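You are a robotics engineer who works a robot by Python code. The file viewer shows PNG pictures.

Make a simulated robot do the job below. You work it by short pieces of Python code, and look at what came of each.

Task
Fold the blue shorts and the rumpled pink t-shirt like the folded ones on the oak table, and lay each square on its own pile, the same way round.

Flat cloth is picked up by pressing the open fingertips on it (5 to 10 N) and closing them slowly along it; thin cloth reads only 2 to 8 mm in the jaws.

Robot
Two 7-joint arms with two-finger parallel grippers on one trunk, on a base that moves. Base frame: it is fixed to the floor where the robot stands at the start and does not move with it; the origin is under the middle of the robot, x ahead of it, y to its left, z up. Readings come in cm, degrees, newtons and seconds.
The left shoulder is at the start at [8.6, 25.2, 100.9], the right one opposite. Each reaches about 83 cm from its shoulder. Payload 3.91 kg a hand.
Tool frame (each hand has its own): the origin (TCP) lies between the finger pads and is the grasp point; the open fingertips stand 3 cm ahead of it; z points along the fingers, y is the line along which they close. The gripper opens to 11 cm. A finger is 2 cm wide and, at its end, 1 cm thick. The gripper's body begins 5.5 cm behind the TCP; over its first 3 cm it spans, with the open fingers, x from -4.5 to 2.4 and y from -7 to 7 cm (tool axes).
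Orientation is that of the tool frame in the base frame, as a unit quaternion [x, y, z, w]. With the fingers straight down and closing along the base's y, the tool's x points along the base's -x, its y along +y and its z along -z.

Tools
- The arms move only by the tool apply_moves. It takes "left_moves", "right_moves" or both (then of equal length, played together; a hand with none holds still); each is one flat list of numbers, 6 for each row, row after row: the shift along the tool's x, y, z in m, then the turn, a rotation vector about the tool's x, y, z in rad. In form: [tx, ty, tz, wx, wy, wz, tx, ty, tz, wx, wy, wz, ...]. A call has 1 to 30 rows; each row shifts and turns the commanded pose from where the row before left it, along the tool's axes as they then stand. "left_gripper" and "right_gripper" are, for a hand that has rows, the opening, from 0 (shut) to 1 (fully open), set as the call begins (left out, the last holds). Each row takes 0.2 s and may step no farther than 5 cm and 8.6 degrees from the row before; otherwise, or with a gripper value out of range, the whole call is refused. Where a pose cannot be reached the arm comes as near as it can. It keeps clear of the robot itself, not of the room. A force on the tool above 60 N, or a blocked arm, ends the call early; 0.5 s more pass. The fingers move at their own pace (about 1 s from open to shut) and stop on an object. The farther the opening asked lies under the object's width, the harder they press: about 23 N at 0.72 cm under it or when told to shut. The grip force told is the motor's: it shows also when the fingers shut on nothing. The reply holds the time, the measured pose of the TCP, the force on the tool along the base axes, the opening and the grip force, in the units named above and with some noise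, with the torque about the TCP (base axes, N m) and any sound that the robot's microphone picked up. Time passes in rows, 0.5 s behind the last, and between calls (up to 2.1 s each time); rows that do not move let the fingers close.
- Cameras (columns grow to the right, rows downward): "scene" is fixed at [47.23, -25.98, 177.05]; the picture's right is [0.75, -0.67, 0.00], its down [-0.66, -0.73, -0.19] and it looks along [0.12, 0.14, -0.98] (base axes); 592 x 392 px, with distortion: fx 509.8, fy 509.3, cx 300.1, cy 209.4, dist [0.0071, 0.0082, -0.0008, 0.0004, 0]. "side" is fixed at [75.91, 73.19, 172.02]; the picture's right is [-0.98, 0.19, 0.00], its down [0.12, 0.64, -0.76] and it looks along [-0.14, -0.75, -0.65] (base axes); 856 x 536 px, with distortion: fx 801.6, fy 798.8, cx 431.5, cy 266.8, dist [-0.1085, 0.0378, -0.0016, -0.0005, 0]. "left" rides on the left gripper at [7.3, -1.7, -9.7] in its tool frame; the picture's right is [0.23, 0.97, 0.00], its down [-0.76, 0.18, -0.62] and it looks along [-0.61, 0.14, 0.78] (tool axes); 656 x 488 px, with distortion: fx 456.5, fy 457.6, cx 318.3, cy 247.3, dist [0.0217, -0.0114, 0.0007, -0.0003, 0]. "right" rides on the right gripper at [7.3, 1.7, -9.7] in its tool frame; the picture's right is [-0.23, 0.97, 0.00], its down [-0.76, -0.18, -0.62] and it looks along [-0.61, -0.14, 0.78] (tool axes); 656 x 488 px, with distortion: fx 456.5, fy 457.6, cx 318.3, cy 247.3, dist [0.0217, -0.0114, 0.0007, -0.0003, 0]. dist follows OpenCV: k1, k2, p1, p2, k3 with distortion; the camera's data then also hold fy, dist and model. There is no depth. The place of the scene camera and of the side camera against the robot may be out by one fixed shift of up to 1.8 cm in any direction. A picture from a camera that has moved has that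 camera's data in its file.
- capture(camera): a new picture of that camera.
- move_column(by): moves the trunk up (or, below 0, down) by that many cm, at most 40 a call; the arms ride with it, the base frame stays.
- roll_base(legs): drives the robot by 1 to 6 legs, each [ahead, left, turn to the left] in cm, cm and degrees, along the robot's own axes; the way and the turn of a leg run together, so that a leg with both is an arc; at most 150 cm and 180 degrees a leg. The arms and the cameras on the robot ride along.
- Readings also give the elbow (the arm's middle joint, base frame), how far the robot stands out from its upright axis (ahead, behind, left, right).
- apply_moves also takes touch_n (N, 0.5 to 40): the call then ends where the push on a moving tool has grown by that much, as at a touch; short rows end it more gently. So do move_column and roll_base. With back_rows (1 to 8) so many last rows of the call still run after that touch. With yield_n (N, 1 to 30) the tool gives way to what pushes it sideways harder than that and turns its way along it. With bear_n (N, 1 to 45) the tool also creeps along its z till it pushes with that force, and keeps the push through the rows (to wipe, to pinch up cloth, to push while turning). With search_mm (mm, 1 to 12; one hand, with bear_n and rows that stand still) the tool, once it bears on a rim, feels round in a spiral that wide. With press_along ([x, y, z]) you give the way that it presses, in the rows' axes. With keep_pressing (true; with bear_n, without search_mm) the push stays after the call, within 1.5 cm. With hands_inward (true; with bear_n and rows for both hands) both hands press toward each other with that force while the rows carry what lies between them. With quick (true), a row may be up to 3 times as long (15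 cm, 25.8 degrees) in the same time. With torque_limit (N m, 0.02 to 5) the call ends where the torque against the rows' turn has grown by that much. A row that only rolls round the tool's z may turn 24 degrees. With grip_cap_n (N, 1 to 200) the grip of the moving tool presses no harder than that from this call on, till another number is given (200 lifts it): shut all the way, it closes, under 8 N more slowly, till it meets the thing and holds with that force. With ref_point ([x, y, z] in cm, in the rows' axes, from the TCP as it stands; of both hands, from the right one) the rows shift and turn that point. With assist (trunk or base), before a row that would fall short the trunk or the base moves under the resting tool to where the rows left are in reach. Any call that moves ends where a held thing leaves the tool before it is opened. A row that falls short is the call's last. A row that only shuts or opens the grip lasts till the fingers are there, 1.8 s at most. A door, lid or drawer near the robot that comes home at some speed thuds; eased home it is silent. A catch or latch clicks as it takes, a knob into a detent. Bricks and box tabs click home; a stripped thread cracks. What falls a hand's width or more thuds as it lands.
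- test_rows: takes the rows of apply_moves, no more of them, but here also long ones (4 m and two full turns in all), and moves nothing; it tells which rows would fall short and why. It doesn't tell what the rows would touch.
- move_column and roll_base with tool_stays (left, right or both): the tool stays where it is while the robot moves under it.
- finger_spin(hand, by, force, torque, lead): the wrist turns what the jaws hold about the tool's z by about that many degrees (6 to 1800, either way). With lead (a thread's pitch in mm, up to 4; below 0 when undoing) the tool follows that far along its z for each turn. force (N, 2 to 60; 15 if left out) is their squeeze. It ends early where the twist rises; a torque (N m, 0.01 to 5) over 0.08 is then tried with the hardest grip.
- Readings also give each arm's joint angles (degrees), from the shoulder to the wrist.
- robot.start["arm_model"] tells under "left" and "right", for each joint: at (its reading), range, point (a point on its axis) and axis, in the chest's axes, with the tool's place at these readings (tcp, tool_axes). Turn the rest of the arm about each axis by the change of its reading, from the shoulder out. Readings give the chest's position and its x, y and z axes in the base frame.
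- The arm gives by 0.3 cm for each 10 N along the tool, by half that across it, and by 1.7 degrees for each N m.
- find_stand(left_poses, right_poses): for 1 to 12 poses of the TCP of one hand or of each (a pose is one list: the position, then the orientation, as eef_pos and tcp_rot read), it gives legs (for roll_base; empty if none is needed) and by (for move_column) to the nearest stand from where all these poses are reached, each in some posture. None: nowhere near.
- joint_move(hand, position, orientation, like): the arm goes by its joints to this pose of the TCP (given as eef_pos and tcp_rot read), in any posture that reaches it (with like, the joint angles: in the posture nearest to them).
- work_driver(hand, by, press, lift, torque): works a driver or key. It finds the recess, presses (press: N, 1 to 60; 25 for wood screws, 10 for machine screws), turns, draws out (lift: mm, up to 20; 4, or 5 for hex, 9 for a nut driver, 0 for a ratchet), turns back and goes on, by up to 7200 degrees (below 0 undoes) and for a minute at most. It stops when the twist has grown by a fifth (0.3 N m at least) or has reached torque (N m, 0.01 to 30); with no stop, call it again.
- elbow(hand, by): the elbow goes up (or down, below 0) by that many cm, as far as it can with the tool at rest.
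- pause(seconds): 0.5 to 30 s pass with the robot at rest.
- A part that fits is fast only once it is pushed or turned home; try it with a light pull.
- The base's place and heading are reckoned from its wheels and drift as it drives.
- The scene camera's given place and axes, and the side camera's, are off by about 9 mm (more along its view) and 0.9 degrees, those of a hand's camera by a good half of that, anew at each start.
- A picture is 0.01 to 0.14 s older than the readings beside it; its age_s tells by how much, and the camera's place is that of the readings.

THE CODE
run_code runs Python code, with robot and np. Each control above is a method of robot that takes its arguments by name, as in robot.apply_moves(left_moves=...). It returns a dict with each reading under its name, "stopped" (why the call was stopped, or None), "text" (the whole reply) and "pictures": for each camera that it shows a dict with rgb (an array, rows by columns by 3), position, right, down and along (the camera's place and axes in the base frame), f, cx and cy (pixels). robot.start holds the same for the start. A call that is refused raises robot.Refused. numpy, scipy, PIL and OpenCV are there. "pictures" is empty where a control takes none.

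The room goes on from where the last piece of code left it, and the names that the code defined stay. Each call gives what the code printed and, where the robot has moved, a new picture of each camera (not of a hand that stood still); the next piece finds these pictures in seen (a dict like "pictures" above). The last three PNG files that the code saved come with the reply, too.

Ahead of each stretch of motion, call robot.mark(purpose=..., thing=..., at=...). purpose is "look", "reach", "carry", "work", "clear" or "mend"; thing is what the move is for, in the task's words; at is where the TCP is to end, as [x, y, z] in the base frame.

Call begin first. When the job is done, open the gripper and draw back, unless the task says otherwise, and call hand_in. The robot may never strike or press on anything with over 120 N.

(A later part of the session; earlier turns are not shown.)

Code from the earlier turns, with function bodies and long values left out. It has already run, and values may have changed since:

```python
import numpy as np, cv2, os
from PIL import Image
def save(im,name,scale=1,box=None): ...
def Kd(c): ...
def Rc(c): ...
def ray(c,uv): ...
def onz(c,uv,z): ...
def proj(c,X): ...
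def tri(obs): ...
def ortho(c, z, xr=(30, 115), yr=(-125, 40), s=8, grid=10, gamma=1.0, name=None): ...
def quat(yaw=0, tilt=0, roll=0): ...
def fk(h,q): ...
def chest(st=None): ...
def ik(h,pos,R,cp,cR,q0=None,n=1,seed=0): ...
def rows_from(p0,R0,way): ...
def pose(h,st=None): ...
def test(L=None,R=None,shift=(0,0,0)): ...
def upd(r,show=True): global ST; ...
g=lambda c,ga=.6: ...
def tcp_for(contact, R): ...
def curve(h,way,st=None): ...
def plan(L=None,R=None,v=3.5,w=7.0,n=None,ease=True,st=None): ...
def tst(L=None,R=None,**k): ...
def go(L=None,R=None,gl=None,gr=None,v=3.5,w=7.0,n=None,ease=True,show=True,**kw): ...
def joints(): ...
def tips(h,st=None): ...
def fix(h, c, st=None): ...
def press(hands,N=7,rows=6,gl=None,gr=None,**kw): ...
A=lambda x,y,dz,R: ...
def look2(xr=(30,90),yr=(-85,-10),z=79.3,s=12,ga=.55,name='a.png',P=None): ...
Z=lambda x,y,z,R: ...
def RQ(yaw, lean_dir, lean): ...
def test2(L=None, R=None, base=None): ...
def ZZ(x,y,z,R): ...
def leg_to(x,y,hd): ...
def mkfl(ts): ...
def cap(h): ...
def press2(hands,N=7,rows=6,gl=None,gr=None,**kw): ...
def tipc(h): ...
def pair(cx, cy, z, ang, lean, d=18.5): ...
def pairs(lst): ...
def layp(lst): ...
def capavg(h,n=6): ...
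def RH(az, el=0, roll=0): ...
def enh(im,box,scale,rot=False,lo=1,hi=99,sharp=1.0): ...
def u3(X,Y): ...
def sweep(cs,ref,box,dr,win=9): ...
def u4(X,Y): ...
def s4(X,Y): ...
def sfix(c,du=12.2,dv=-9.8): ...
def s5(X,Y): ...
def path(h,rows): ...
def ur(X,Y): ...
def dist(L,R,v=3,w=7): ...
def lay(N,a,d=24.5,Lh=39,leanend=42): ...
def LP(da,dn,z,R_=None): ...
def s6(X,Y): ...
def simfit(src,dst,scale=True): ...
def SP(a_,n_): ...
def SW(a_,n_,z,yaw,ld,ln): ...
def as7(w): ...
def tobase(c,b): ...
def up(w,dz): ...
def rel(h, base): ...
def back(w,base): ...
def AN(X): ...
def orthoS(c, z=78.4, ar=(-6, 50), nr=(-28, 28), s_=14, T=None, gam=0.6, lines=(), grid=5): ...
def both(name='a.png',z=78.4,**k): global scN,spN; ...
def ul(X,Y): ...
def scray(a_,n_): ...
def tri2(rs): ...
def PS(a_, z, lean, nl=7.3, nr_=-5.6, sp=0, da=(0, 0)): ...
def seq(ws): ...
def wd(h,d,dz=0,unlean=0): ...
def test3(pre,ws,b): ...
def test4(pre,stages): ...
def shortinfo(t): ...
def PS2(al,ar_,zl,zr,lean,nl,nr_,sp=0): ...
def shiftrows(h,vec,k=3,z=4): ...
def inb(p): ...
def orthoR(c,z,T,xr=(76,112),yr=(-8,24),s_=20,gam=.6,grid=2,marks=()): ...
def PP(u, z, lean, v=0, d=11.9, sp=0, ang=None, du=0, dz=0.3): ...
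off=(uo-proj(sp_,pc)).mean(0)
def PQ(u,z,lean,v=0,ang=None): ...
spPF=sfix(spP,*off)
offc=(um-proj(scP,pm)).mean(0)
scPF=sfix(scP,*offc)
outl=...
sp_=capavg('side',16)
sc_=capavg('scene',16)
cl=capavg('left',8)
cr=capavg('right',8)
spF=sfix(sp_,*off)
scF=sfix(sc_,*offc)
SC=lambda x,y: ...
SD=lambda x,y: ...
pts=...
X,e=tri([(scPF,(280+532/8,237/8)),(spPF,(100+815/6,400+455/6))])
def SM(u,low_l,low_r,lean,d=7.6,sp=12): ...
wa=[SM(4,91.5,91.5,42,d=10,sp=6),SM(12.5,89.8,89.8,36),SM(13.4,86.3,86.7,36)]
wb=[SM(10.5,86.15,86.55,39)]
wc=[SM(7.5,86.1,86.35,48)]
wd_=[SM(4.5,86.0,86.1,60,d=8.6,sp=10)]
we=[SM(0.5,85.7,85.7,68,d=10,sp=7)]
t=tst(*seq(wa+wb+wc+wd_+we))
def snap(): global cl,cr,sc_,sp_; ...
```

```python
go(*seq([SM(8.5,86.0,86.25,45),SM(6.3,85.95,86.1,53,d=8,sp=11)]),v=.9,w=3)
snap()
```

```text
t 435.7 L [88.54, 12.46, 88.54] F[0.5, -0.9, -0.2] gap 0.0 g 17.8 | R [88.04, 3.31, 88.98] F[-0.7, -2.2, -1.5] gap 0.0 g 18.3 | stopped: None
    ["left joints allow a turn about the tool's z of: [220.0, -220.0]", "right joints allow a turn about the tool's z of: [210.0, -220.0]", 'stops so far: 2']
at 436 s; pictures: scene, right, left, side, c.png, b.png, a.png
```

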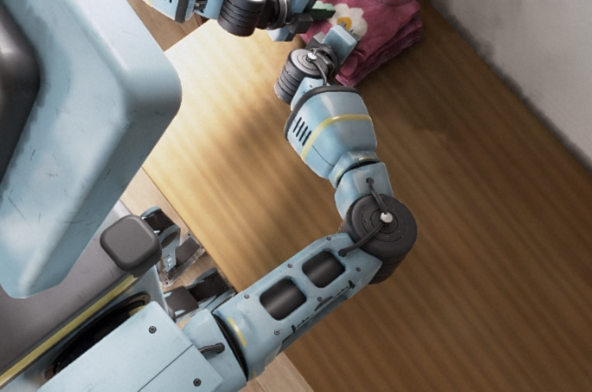

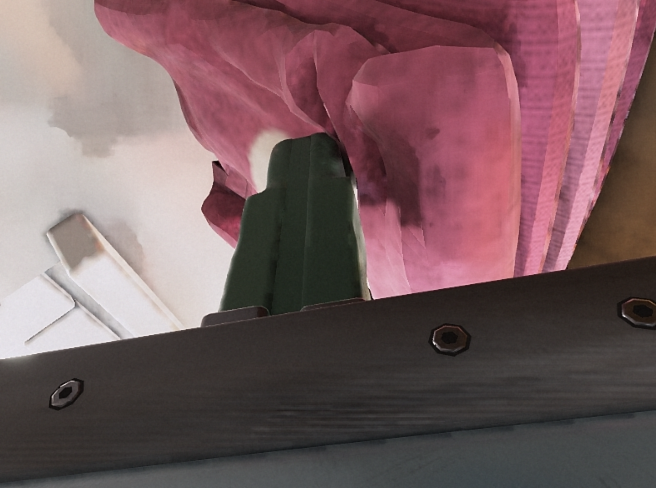

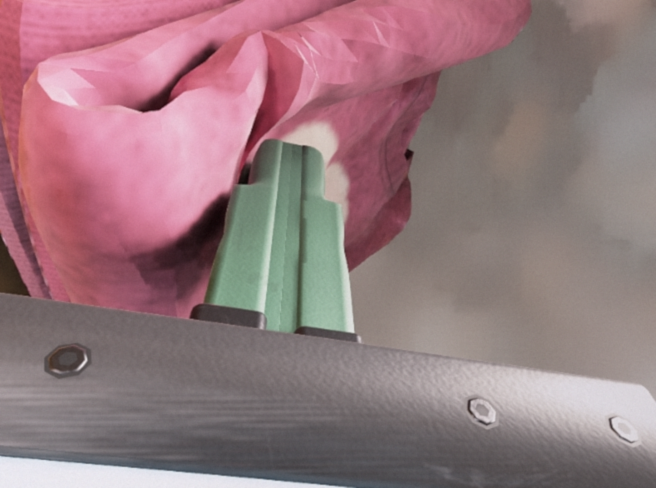

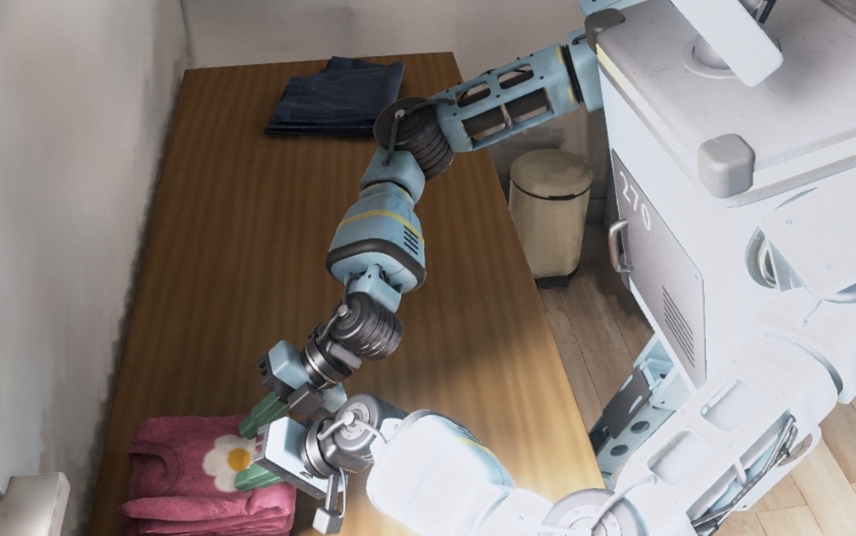

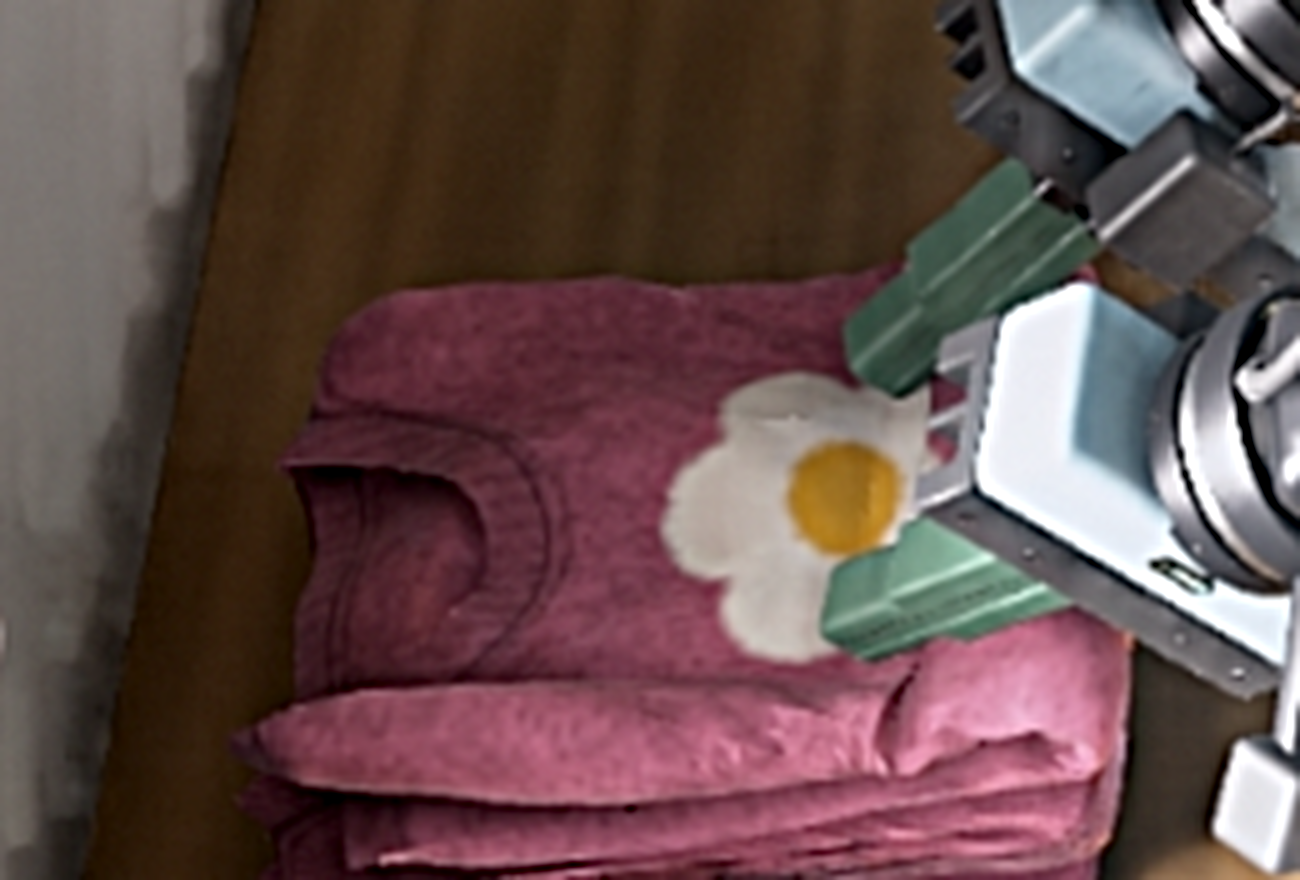

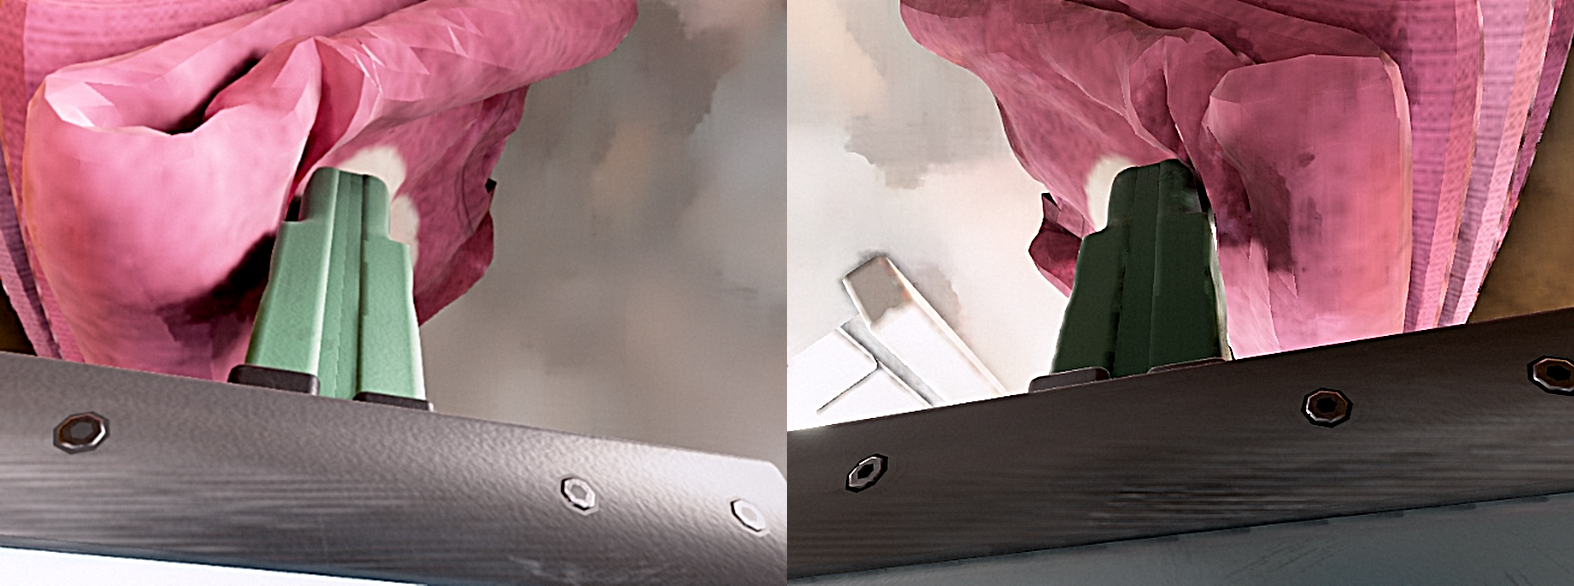

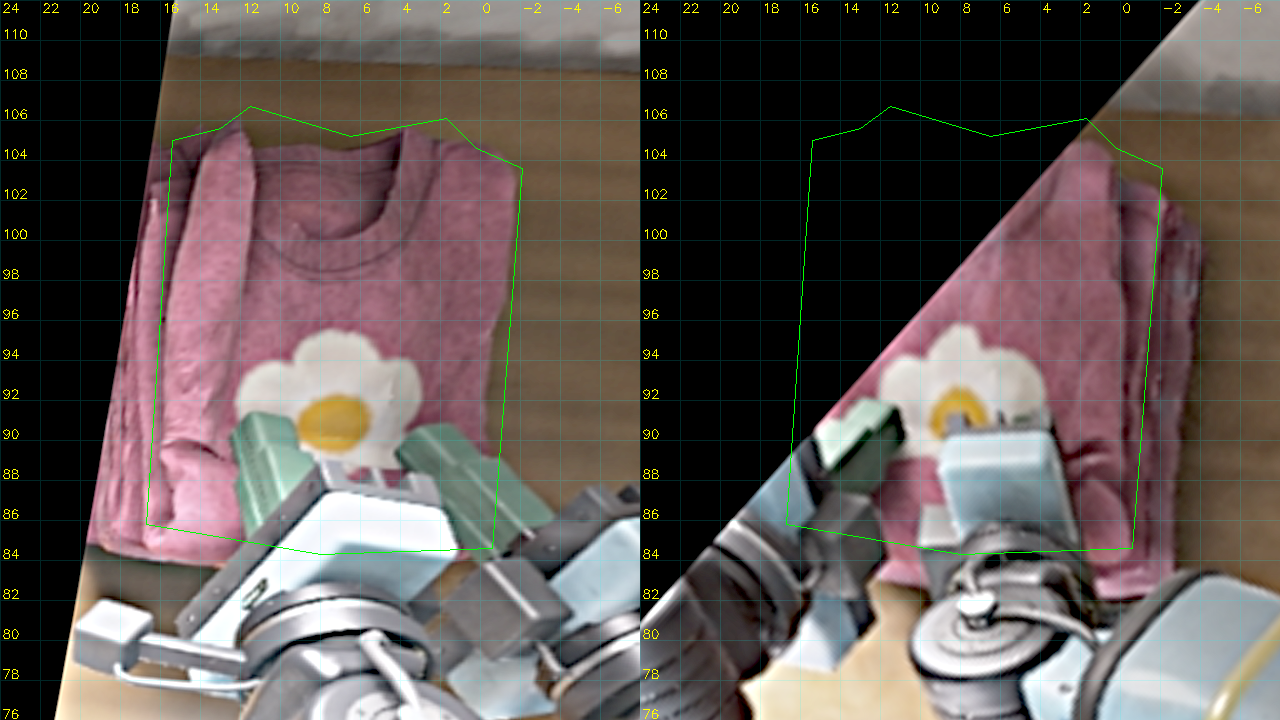

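```python
robot.mark(purpose='mend',thing='pink t-shirt: ease the dragged front back',at=[float(x) for x in SM(7.7,86,86.1,53,d=9.4,sp=11)[0][0].round(1)])
go(*seq([SM(7.7,85.95,86.1,53,d=9.4,sp=11)]),v=.5,w=3)
snap()
```

```text
t 437.5 L [89.99, 12.99, 88.51] F[0.5, -0.4, -0.3] gap 0.0 g 18.3 | R [89.24, 2.57, 88.98] F[-1.0, -1.8, -1.8] gap 0.0 g 18.3 | stopped: None
    ["left joints allow a turn about the tool's z of: [220.0, -230.0]", "right joints allow a turn about the tool's z of: [210.0, -220.0]", 'stops so far: 2']
at 438 s; pictures: scene, right, left, side, c.png, b.png, a.png
```

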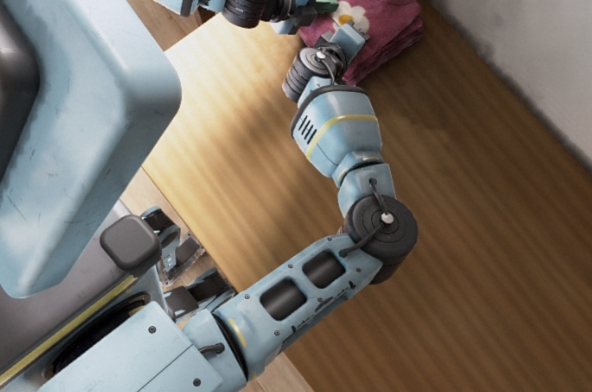

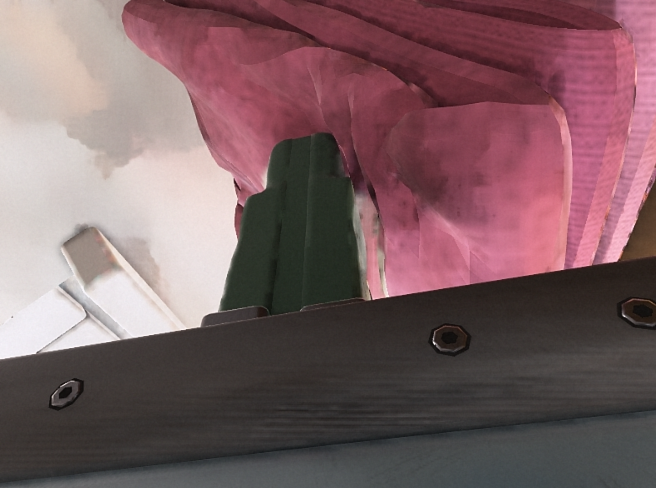

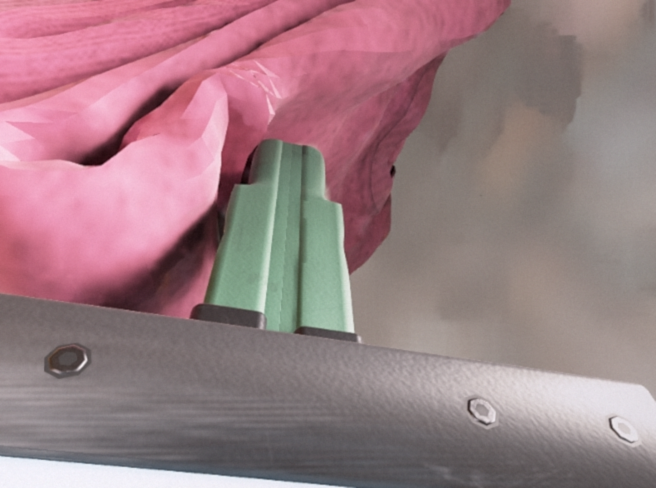

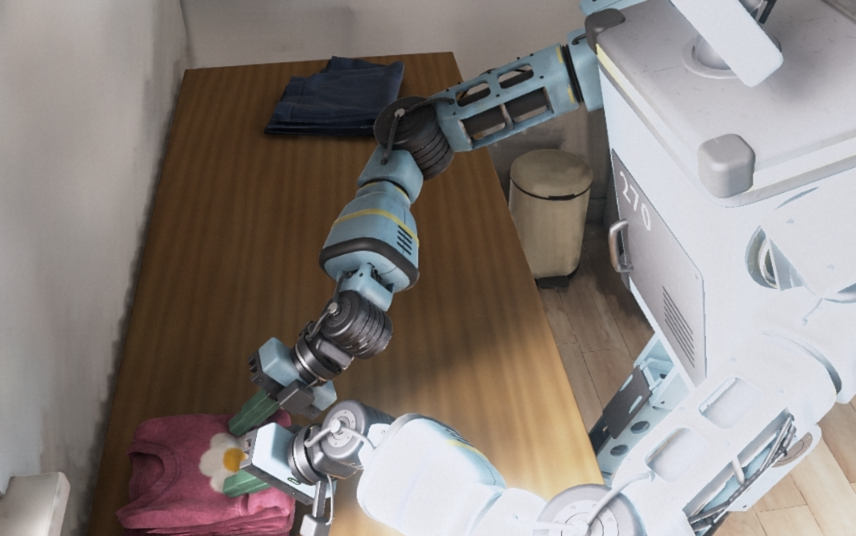

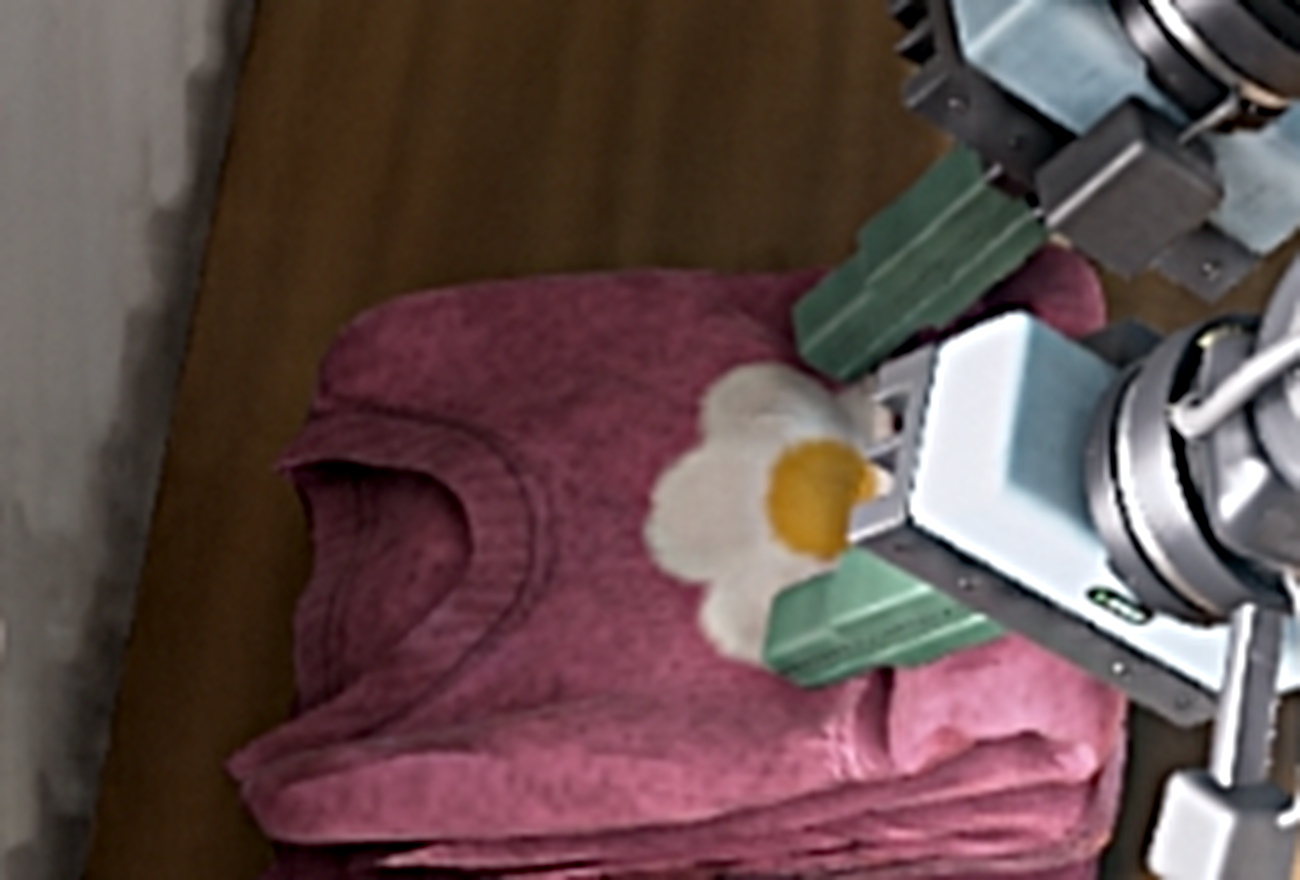

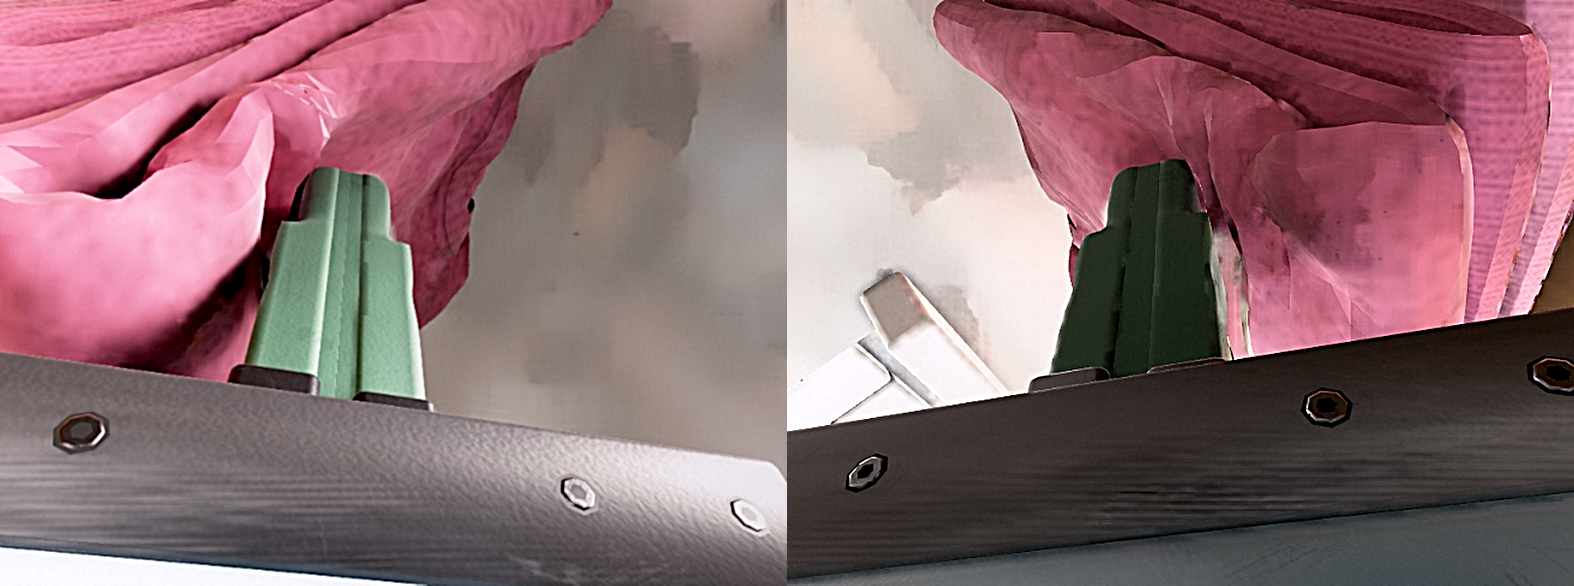

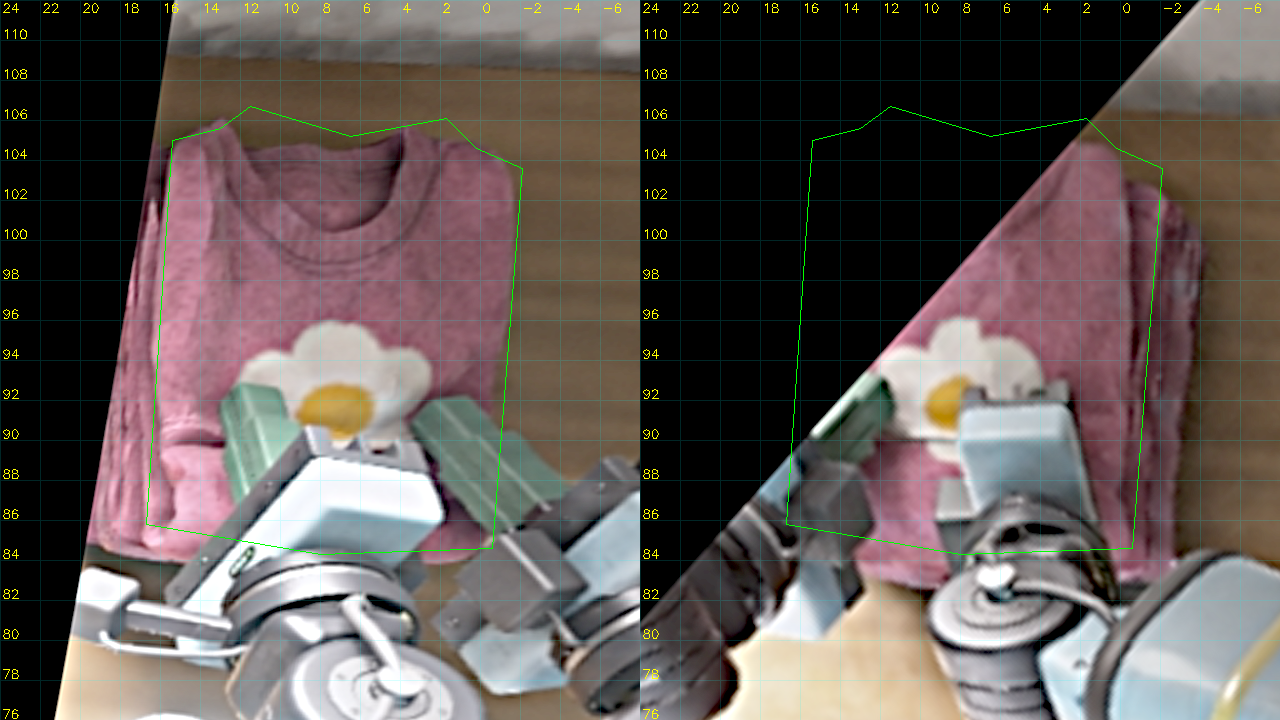

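```python
w_=[SM(10.0,85.95,86.15,41,d=11.2,sp=8)]
t=tst(*seq(w_),v=.6,w=3);print(t)
if 'short' not in t:
    go(*seq(w_),v=.6,w=3)
    snap()
```

```text
7 rows: every row is in reach
t 439.3 L [92.73, 13.61, 88.87] F[0.2, -0.3, -0.6] gap 0.0 g 18.9 | R [91.84, 1.54, 89.49] F[-1.2, -1.5, -1.4] gap 0.0 g 17.7 | stopped: None
    ["left joints allow a turn about the tool's z of: [190.0, -260.0]", "right joints allow a turn about the tool's z of: [230.0, -190.0]", 'stops so far: 2']
at 439 s; pictures: scene, right, left, side, c.png, b.png, a.png
```

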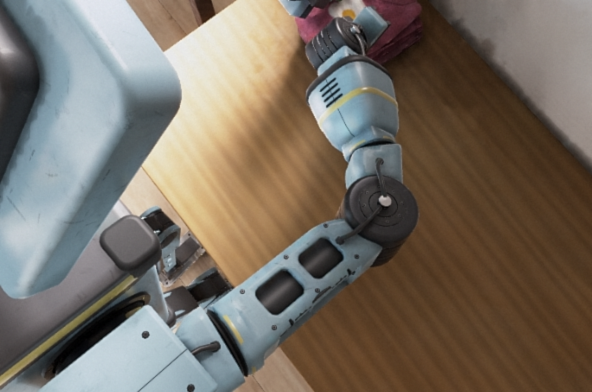

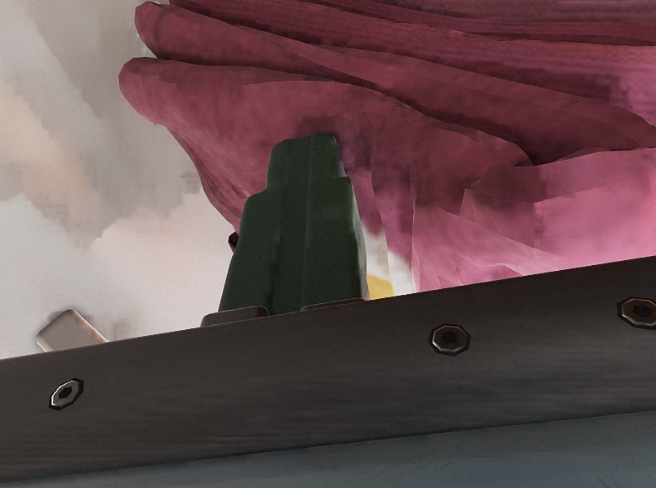

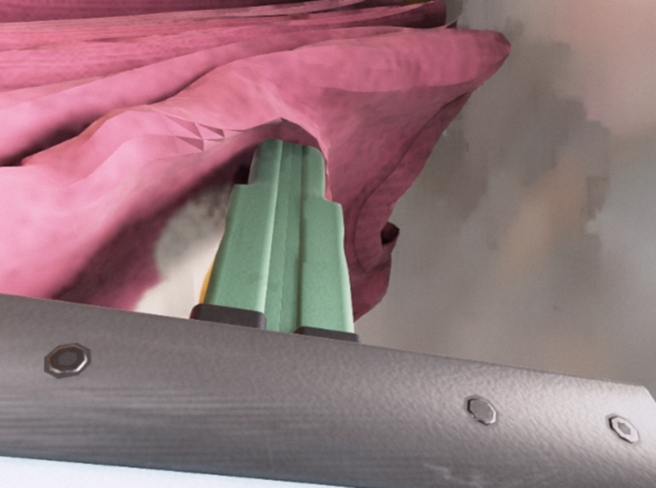

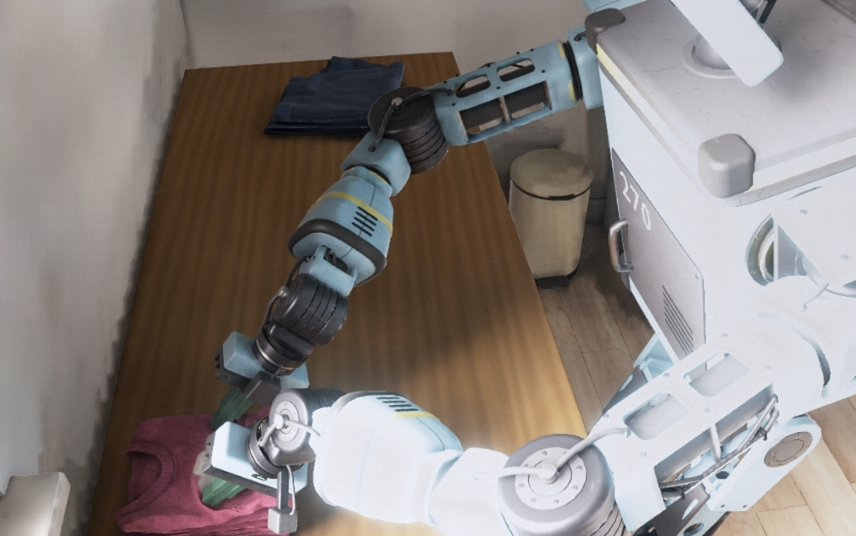

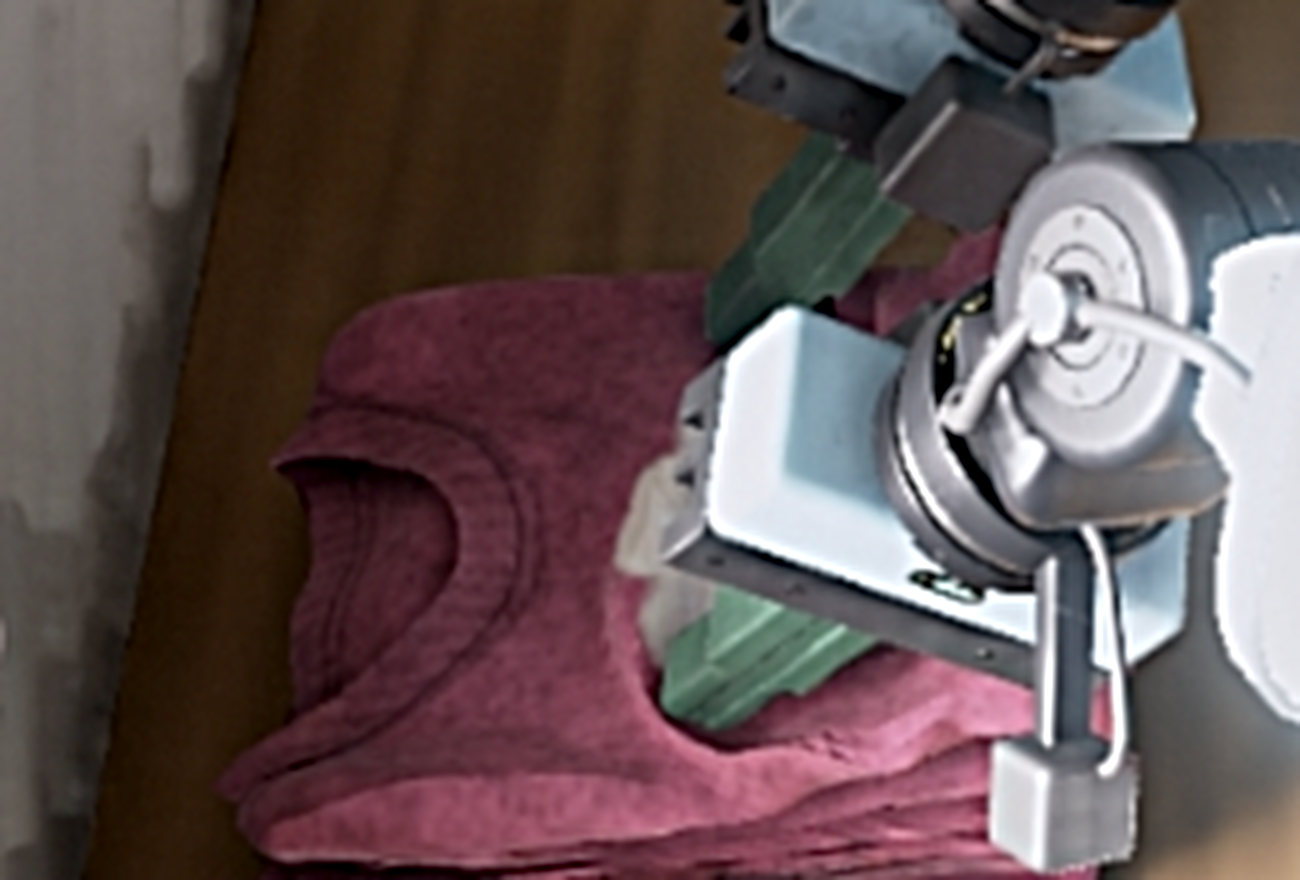

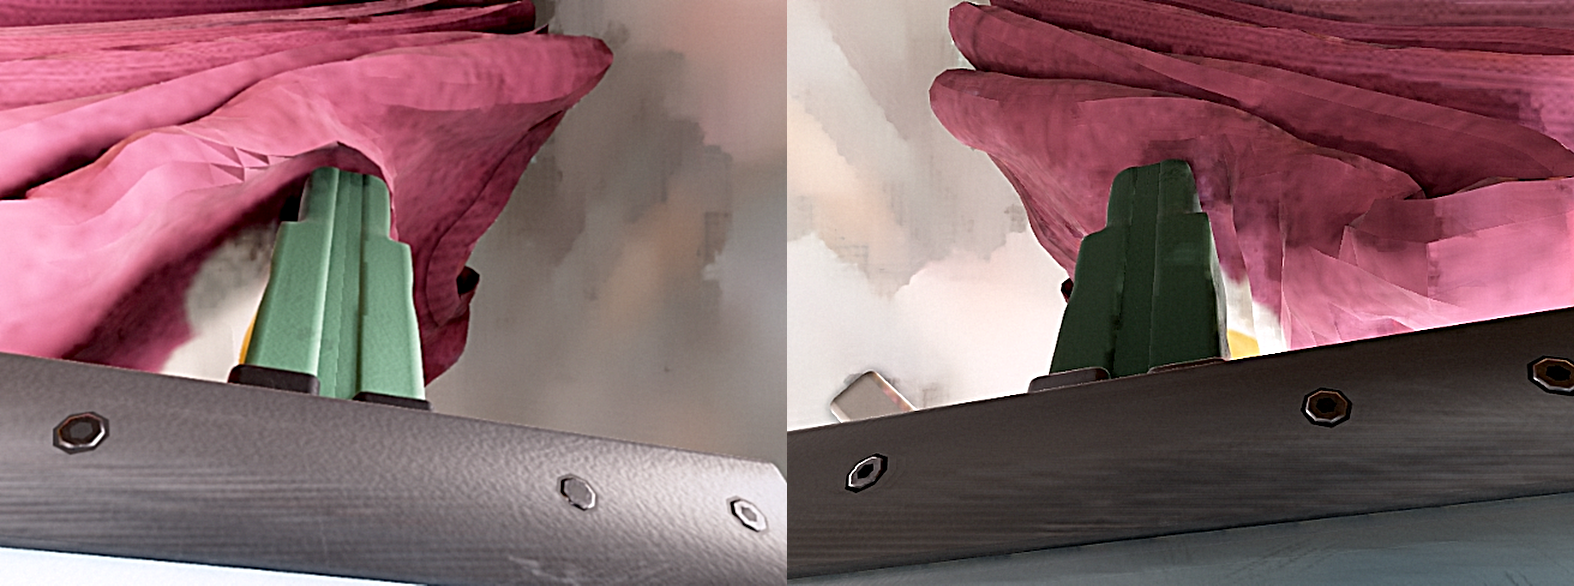

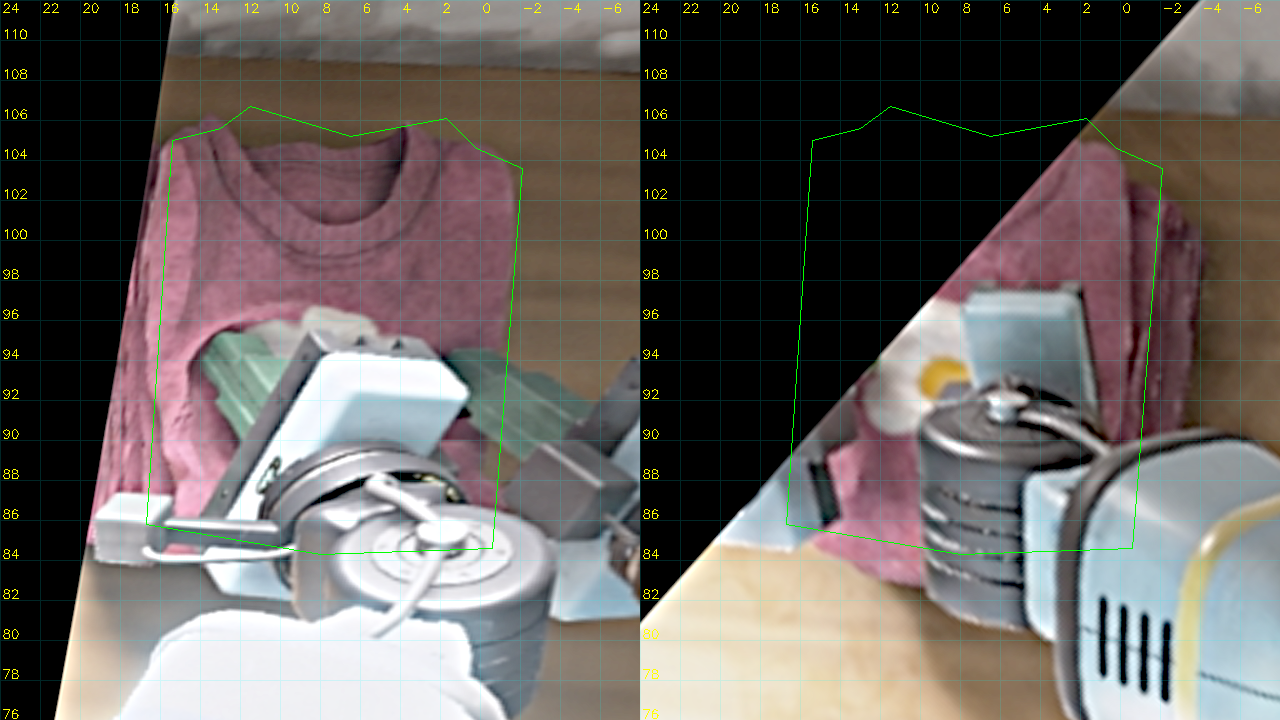

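```python
w_=[SM(9.4,88.3,88.3,41,d=11.2,sp=8),SM(4,92.5,92.5,41,d=14,sp=5),SM(-7,94,94,41,d=22,sp=0)]
t=tst(*seq(w_),v=2.4,w=4);print(t)
if 'short' not in t:
    robot.mark(purpose='clear',thing='pink t-shirt on its pile',at=[float(x) for x in w_[-1][0][0].round(1)])
    go(*seq(w_),v=2.4,w=4)
    snap()
    Image.fromarray(np.hstack([enh(sc_,(285,0,435,95),5,sharp=.7),enh(sp_,(105,395,305,536),475/141,sharp=.7)[:475]])).save('c.png')
```

```text
11 rows: every row is in reach
t 442.2 L [76.24, 19.86, 96.97] F[0.1, -0.5, 0.0] gap 0.0 g 18.2 | R [74.6, -2.11, 97.19] F[-0.7, -1.3, -1.2] gap 0.0 g 18.4 | stopped: None
    ["left joints allow a turn about the tool's z of: [200.0, -260.0]", "right joints allow a turn about the tool's z of: [230.0, -220.0]", 'stops so far: 2']
at 442 s; pictures: scene, right, left, side, b.png, a.png, c.png
```

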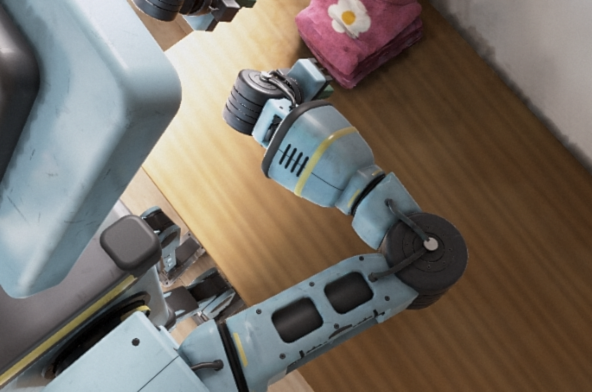

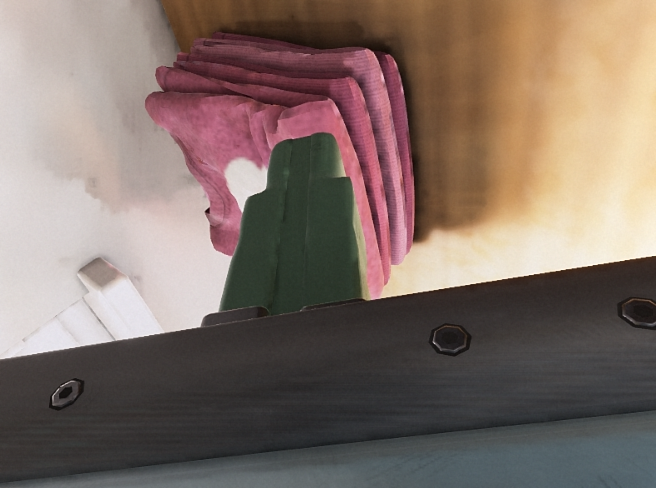

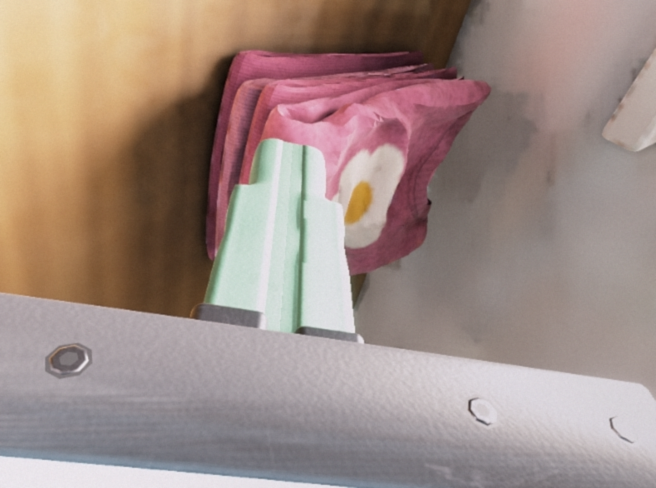

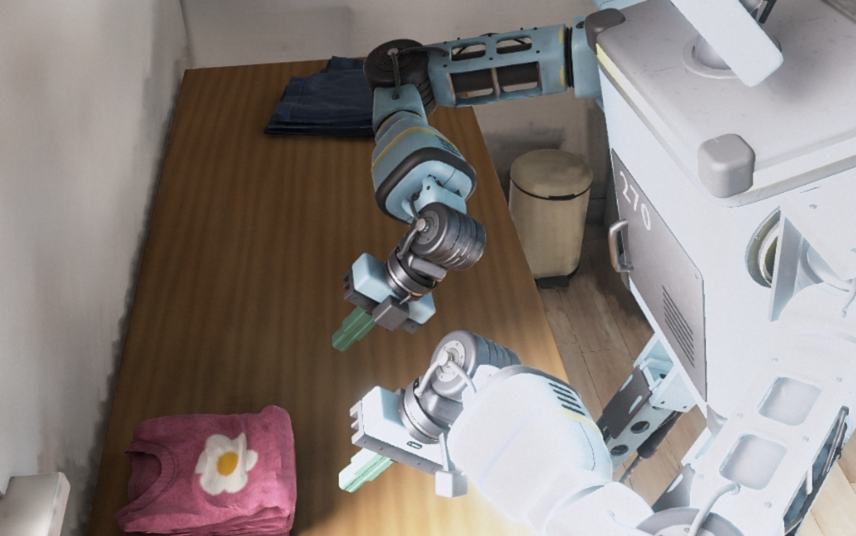

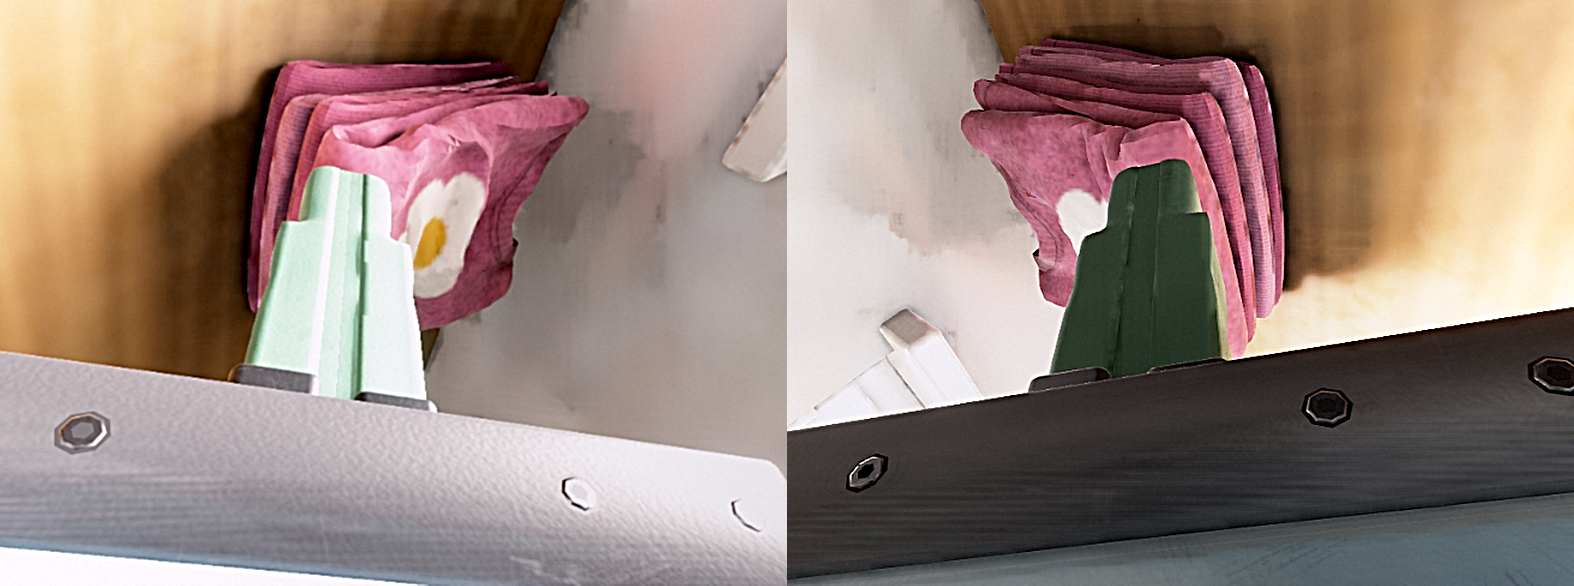

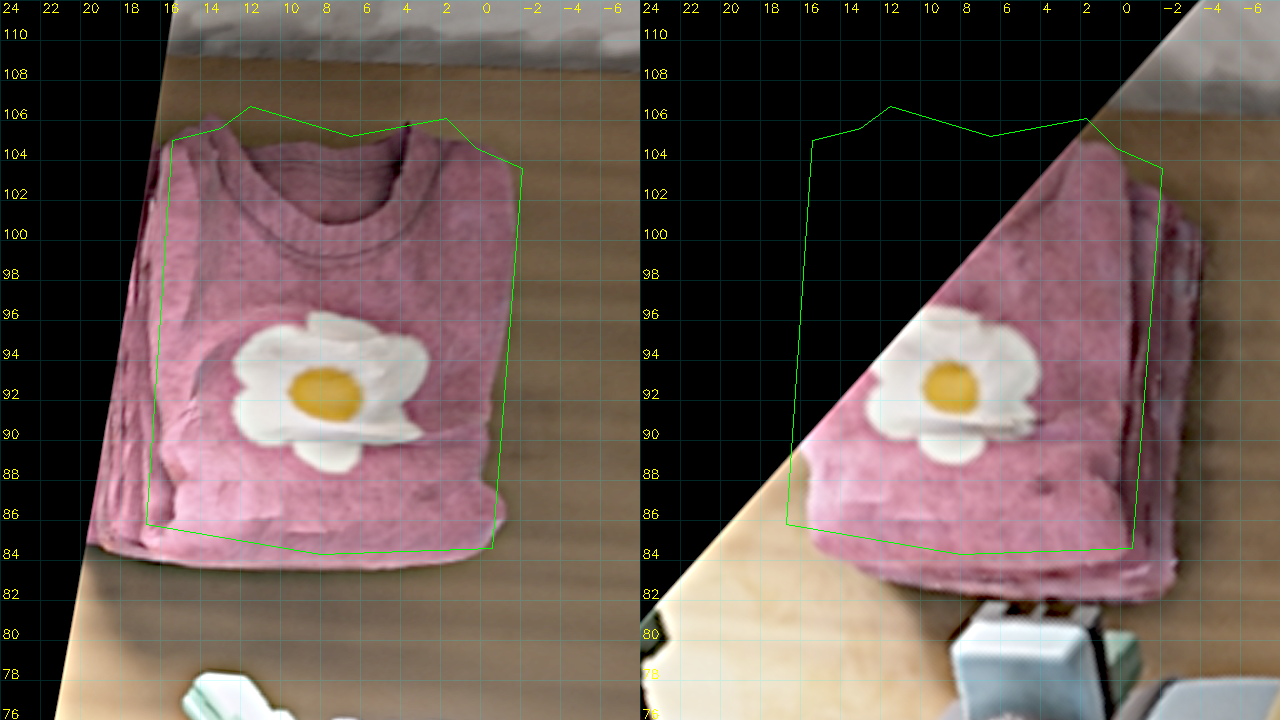

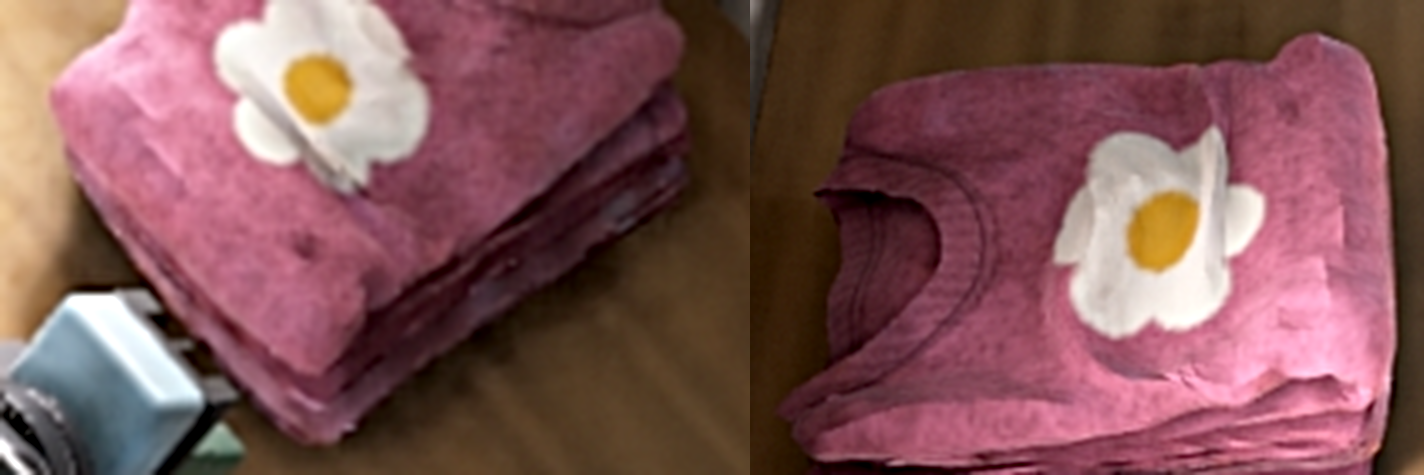

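```python
sp_=capavg('side',16);sc_=capavg('scene',16);cl=capavg('left',8);cr=capavg('right',8)
spF=sfix(sp_,*off);scF=sfix(sc_,*offc)
Image.fromarray(enh(sc_,(285,0,435,95),9,sharp=.7)).save('a.png')
Image.fromarray(enh(sp_,(105,395,305,536),7,sharp=.7)).save('b.png')
Image.fromarray(np.hstack([np.rot90(enh(cl,(190,30,510,300),3,sharp=.7),1),np.rot90(enh(cr,(120,20,440,290),3,sharp=.7),-1)])).save('c.png')
```

```text
at 442 s; pictures: a.png, b.png, c.png
```

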